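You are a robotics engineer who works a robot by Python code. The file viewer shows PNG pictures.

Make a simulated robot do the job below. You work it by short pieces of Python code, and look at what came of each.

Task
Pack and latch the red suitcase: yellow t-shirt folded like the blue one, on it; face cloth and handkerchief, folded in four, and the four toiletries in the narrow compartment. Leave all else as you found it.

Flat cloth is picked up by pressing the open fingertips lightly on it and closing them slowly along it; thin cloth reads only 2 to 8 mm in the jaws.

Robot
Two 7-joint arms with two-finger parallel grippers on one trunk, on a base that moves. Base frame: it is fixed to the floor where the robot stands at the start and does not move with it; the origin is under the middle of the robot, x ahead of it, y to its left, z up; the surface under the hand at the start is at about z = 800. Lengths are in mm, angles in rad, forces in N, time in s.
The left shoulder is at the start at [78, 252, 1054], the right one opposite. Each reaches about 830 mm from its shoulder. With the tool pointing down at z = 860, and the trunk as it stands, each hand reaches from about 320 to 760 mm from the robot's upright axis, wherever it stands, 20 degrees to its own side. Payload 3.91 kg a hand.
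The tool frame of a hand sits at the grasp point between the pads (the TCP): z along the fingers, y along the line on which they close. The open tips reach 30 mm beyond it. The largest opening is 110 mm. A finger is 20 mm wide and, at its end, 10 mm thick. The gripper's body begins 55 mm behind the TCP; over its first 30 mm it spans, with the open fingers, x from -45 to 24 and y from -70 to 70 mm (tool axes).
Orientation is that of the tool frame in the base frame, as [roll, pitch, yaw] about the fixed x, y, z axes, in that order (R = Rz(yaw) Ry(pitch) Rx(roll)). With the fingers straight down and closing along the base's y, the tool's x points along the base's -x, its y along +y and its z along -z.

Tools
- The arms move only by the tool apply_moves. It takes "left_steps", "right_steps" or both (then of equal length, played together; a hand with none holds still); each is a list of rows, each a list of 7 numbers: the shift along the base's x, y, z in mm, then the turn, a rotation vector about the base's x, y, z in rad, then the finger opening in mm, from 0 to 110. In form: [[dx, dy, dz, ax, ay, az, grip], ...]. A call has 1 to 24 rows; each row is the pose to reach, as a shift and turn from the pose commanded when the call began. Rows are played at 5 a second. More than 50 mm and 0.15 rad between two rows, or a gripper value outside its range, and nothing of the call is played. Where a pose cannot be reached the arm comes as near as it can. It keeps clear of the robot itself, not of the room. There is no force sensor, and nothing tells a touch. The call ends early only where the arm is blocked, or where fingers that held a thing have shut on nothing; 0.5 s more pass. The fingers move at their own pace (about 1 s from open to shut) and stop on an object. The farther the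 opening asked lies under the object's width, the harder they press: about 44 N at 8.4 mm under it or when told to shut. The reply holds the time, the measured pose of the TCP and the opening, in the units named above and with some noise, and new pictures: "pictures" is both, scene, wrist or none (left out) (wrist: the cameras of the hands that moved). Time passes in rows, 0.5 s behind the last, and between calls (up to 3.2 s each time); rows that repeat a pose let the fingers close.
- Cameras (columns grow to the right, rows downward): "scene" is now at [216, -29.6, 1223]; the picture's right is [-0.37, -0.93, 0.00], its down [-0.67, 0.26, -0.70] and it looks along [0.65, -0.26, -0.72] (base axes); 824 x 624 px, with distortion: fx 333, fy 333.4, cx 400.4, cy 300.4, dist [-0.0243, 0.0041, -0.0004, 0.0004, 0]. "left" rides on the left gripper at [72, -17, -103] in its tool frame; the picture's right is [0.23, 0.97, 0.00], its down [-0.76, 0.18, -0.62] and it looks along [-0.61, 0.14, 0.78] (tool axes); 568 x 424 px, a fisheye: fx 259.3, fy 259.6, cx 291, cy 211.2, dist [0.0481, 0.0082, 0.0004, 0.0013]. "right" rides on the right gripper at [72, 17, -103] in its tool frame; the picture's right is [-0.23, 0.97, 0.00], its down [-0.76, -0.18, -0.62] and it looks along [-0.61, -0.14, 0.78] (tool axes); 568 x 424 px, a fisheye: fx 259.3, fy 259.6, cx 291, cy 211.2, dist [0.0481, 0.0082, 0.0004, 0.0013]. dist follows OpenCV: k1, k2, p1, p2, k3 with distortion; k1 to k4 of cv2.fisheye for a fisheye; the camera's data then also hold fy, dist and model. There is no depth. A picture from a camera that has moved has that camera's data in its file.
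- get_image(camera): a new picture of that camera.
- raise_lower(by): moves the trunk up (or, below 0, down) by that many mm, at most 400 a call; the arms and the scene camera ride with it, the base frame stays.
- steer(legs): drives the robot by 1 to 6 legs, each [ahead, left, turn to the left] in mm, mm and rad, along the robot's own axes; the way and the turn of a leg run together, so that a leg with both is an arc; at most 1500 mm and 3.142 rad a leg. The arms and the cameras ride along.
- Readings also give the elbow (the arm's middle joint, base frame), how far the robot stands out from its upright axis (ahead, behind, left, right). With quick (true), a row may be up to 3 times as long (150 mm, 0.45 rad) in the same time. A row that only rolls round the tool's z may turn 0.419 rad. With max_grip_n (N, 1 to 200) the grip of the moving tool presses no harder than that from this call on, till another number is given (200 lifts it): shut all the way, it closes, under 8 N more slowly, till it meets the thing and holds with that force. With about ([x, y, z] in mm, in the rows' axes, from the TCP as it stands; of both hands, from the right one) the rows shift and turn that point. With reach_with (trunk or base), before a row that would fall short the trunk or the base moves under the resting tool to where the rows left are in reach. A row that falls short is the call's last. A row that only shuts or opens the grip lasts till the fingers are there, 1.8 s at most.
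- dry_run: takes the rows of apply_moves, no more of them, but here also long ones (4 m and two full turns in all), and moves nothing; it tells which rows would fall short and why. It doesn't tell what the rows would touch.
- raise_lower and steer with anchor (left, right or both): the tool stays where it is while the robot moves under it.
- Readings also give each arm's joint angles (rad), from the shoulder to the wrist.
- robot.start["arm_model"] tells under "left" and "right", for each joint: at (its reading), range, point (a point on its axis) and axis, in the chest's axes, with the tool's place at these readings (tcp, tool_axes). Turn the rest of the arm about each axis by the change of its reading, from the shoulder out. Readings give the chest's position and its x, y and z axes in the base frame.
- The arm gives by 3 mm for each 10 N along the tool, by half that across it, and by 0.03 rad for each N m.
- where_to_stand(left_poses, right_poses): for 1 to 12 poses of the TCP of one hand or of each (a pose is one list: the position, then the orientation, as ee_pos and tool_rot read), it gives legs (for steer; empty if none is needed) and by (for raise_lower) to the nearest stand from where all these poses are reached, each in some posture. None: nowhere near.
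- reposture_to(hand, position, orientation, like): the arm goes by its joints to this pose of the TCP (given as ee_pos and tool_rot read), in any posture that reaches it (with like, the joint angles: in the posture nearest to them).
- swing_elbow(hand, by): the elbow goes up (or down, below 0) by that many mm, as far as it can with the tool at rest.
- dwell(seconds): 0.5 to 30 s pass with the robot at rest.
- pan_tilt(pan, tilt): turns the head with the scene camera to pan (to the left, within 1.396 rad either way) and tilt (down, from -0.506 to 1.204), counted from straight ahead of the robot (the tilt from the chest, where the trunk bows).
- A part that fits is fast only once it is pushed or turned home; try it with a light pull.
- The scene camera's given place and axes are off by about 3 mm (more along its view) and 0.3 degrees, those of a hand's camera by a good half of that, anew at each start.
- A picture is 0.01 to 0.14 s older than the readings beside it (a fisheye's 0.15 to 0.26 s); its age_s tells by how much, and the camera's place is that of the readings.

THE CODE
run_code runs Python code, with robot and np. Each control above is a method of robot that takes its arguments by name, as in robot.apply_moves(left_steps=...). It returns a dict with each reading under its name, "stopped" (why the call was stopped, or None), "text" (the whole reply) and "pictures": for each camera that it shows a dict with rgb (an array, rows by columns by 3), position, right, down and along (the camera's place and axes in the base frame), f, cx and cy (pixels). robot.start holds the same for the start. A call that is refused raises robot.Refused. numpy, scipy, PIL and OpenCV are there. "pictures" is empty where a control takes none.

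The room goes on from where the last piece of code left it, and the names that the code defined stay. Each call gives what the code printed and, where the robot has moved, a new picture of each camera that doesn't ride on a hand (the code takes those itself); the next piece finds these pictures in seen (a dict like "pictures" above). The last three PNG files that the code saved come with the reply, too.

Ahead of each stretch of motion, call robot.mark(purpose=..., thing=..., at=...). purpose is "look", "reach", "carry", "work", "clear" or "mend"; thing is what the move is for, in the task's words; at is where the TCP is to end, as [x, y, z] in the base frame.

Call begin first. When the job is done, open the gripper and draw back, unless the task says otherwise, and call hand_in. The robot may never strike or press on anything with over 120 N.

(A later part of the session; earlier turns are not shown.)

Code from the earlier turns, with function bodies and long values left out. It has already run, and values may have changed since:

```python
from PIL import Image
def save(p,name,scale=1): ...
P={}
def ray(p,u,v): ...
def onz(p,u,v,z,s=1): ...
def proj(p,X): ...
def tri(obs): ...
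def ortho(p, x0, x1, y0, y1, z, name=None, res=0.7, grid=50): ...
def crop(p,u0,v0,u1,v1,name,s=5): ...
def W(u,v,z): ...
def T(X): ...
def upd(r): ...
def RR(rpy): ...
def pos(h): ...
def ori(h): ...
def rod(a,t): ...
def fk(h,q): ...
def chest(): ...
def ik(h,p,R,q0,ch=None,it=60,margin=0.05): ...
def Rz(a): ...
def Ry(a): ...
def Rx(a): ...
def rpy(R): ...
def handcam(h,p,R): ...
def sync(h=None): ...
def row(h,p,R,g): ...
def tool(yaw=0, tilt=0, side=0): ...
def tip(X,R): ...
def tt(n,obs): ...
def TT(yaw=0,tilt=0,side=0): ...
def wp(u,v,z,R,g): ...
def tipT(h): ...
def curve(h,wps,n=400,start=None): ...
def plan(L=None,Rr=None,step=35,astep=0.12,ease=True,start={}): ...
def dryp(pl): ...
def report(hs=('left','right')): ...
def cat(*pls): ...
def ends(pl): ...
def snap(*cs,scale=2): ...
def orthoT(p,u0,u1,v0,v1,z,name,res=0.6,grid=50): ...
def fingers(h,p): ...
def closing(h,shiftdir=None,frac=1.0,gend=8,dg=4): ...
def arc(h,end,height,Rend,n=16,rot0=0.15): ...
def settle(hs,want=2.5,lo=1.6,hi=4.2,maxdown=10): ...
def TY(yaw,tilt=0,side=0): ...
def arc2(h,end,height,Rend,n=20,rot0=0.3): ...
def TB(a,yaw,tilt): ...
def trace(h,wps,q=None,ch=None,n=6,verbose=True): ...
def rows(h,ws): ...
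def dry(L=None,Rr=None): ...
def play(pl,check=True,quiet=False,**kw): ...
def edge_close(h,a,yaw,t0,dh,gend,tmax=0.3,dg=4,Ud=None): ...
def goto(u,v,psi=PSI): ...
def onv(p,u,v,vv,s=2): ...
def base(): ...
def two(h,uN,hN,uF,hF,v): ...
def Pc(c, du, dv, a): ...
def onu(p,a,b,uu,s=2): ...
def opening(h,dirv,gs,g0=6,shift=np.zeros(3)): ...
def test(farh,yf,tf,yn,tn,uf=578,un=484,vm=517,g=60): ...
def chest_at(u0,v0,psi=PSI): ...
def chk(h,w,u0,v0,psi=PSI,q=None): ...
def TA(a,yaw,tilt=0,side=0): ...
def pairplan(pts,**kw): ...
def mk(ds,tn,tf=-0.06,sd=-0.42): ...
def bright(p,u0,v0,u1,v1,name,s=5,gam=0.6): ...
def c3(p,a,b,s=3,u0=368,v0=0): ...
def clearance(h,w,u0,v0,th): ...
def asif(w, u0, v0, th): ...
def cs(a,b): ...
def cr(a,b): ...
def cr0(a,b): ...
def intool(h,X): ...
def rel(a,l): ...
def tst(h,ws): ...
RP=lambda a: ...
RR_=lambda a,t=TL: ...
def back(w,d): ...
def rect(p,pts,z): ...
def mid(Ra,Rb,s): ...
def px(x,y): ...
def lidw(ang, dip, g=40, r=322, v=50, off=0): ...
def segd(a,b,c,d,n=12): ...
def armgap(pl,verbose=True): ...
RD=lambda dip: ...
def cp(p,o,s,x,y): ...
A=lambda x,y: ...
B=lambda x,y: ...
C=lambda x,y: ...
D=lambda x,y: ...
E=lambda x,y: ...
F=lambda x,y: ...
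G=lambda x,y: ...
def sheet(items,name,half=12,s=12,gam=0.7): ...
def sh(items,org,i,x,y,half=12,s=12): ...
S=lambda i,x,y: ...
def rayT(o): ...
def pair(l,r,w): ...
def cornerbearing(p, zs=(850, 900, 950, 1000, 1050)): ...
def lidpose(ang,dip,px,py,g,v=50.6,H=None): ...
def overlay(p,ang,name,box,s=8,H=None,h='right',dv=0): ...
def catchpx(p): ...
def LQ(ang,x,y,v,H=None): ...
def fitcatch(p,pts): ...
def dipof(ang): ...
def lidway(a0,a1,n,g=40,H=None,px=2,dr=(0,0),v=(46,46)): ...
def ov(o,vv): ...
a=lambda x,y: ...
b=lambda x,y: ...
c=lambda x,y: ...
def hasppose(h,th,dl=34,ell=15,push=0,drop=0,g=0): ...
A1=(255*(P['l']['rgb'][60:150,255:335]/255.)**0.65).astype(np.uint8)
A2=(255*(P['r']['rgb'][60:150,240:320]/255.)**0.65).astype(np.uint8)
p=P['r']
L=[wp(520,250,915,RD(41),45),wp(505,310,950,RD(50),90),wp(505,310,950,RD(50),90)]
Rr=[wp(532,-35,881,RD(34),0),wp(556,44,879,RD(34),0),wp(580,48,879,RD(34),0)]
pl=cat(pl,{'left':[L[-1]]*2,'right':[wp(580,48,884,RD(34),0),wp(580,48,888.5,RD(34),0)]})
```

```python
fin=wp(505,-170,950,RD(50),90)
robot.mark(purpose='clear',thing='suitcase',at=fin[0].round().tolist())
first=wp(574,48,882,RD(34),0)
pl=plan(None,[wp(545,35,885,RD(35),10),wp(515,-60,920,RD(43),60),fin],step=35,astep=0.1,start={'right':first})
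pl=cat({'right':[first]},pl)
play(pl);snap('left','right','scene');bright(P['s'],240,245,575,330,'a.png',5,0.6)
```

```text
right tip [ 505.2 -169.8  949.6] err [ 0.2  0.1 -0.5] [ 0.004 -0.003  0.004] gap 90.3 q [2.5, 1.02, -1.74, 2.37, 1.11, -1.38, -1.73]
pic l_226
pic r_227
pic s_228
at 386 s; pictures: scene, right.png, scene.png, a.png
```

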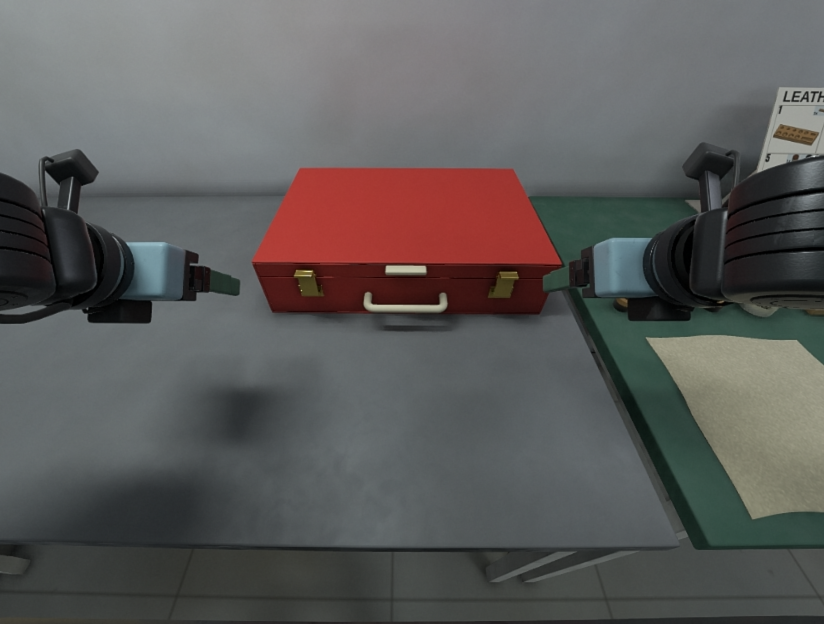

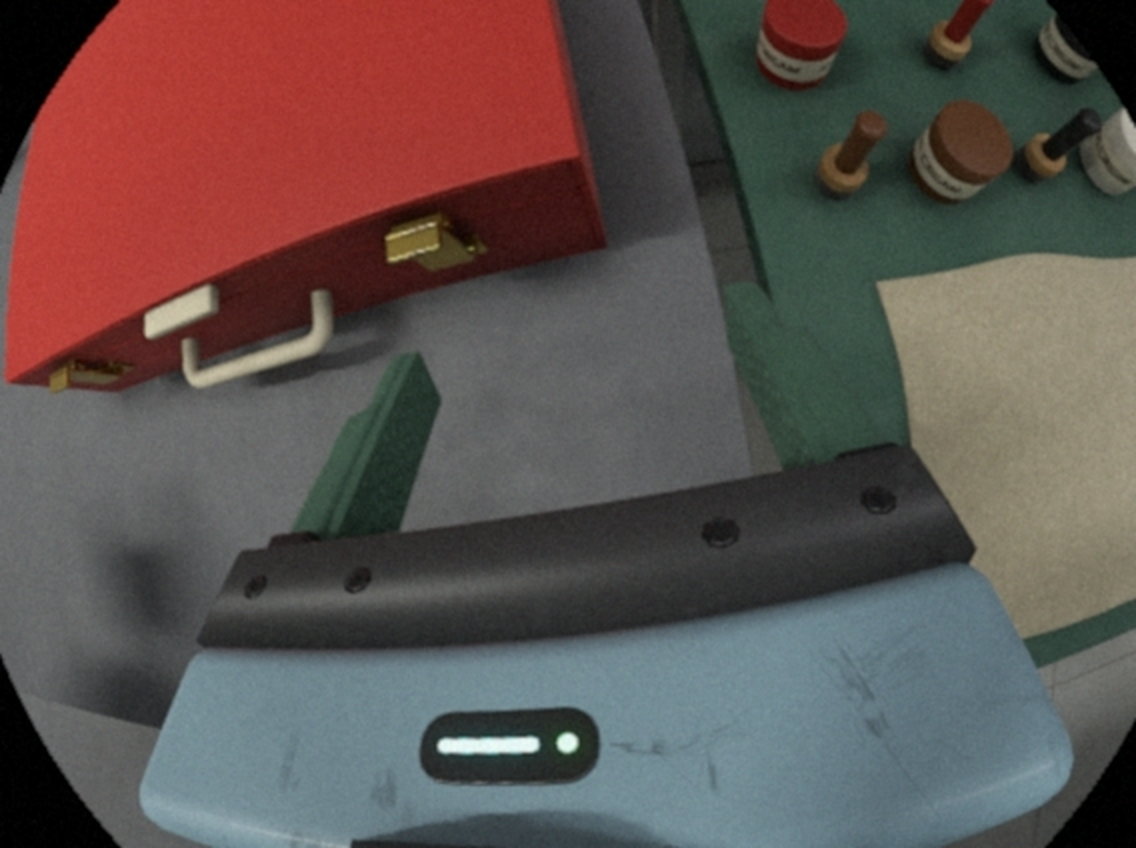

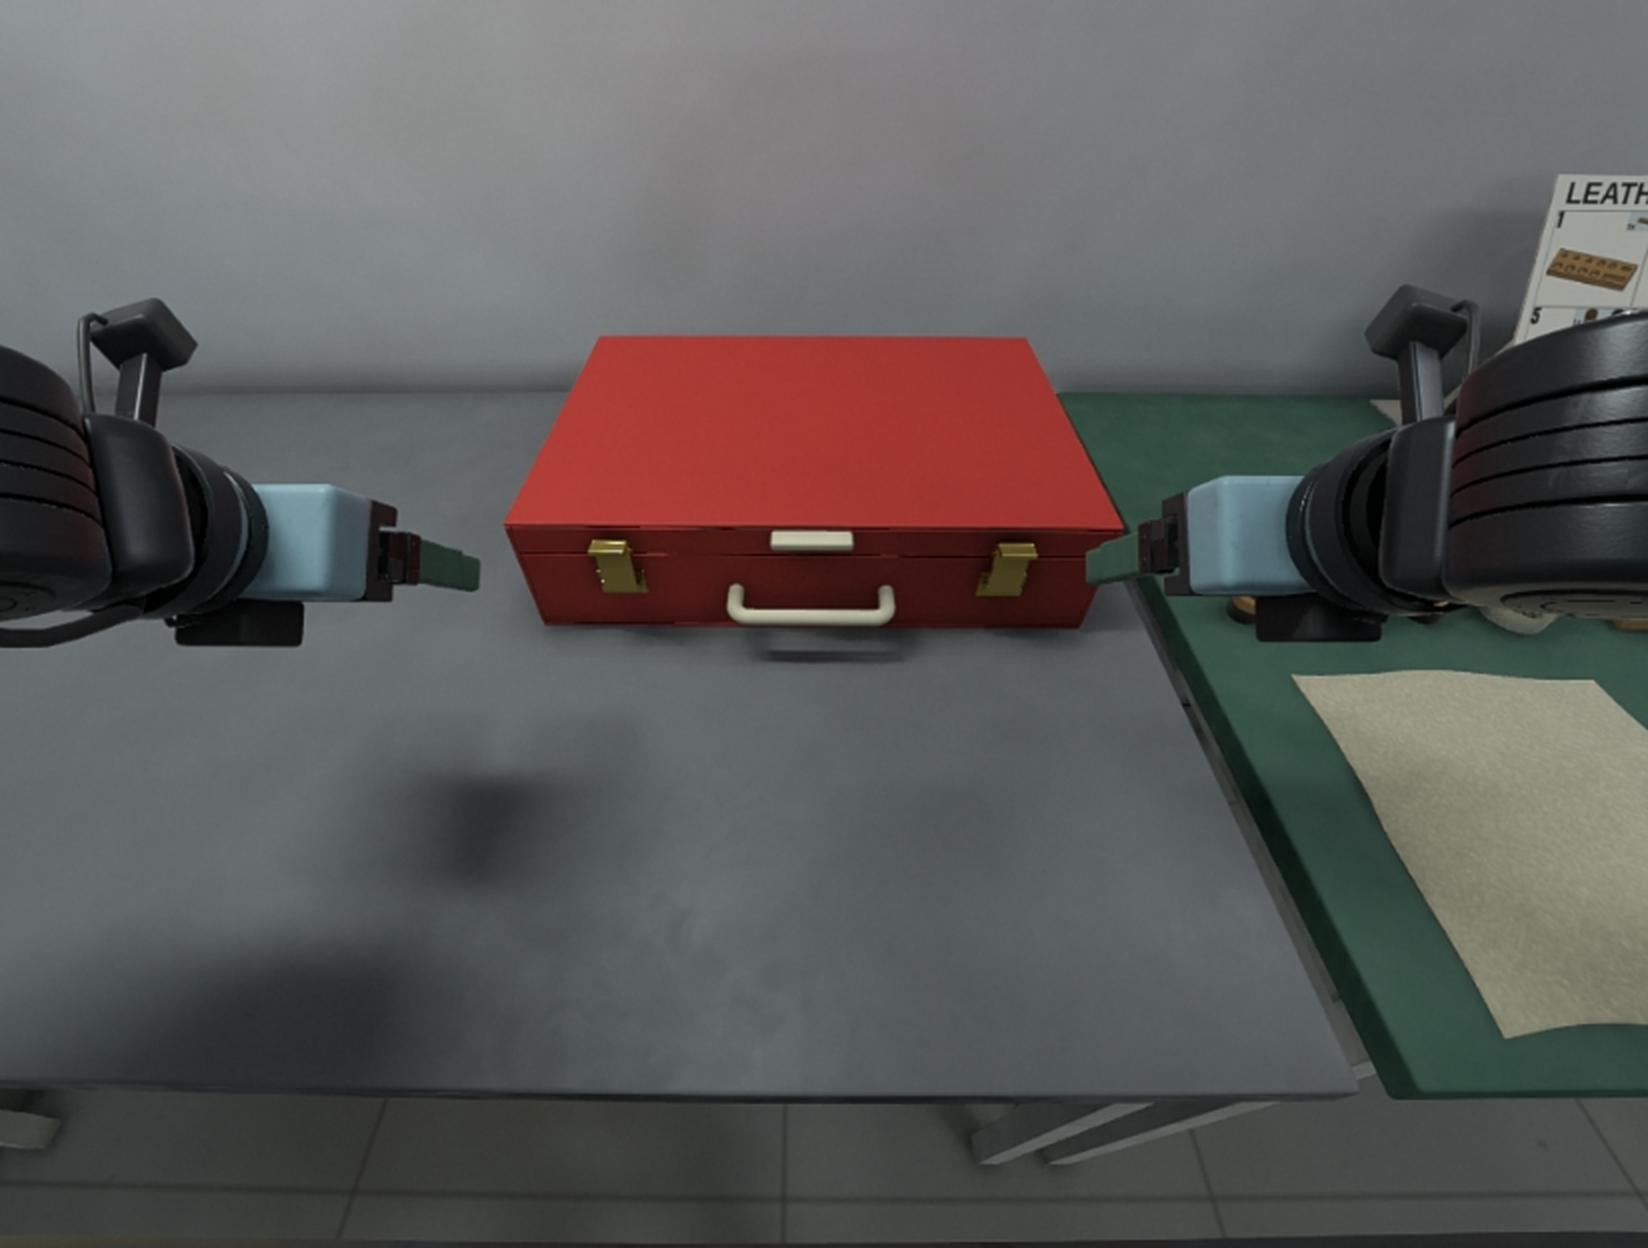

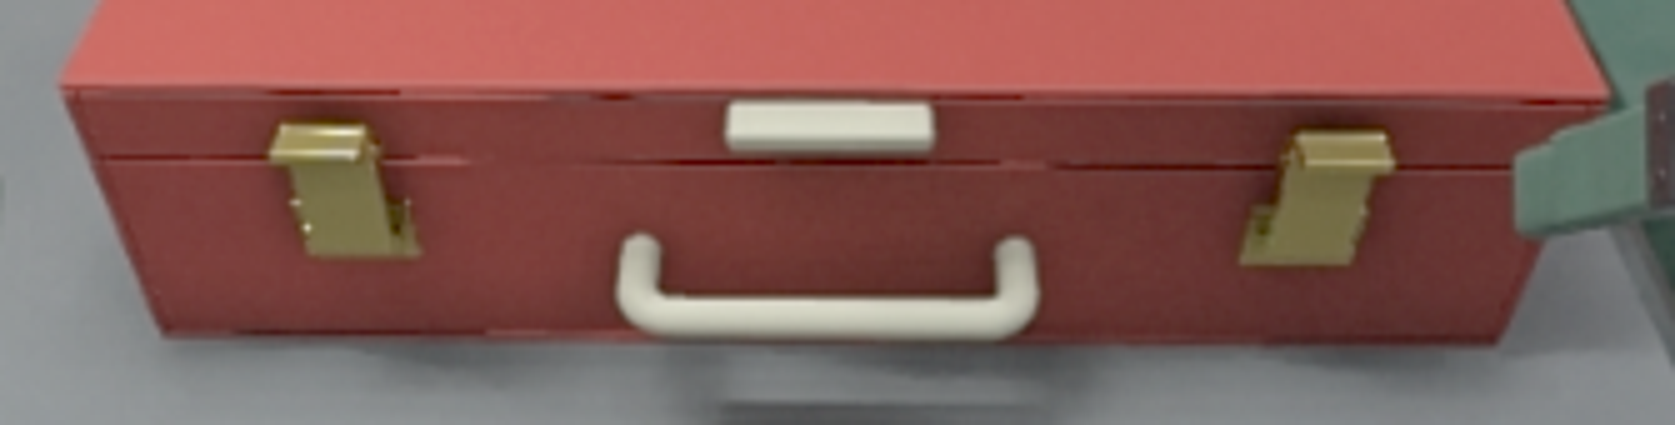

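Request:
hand_in()

```text
Handed in.
```

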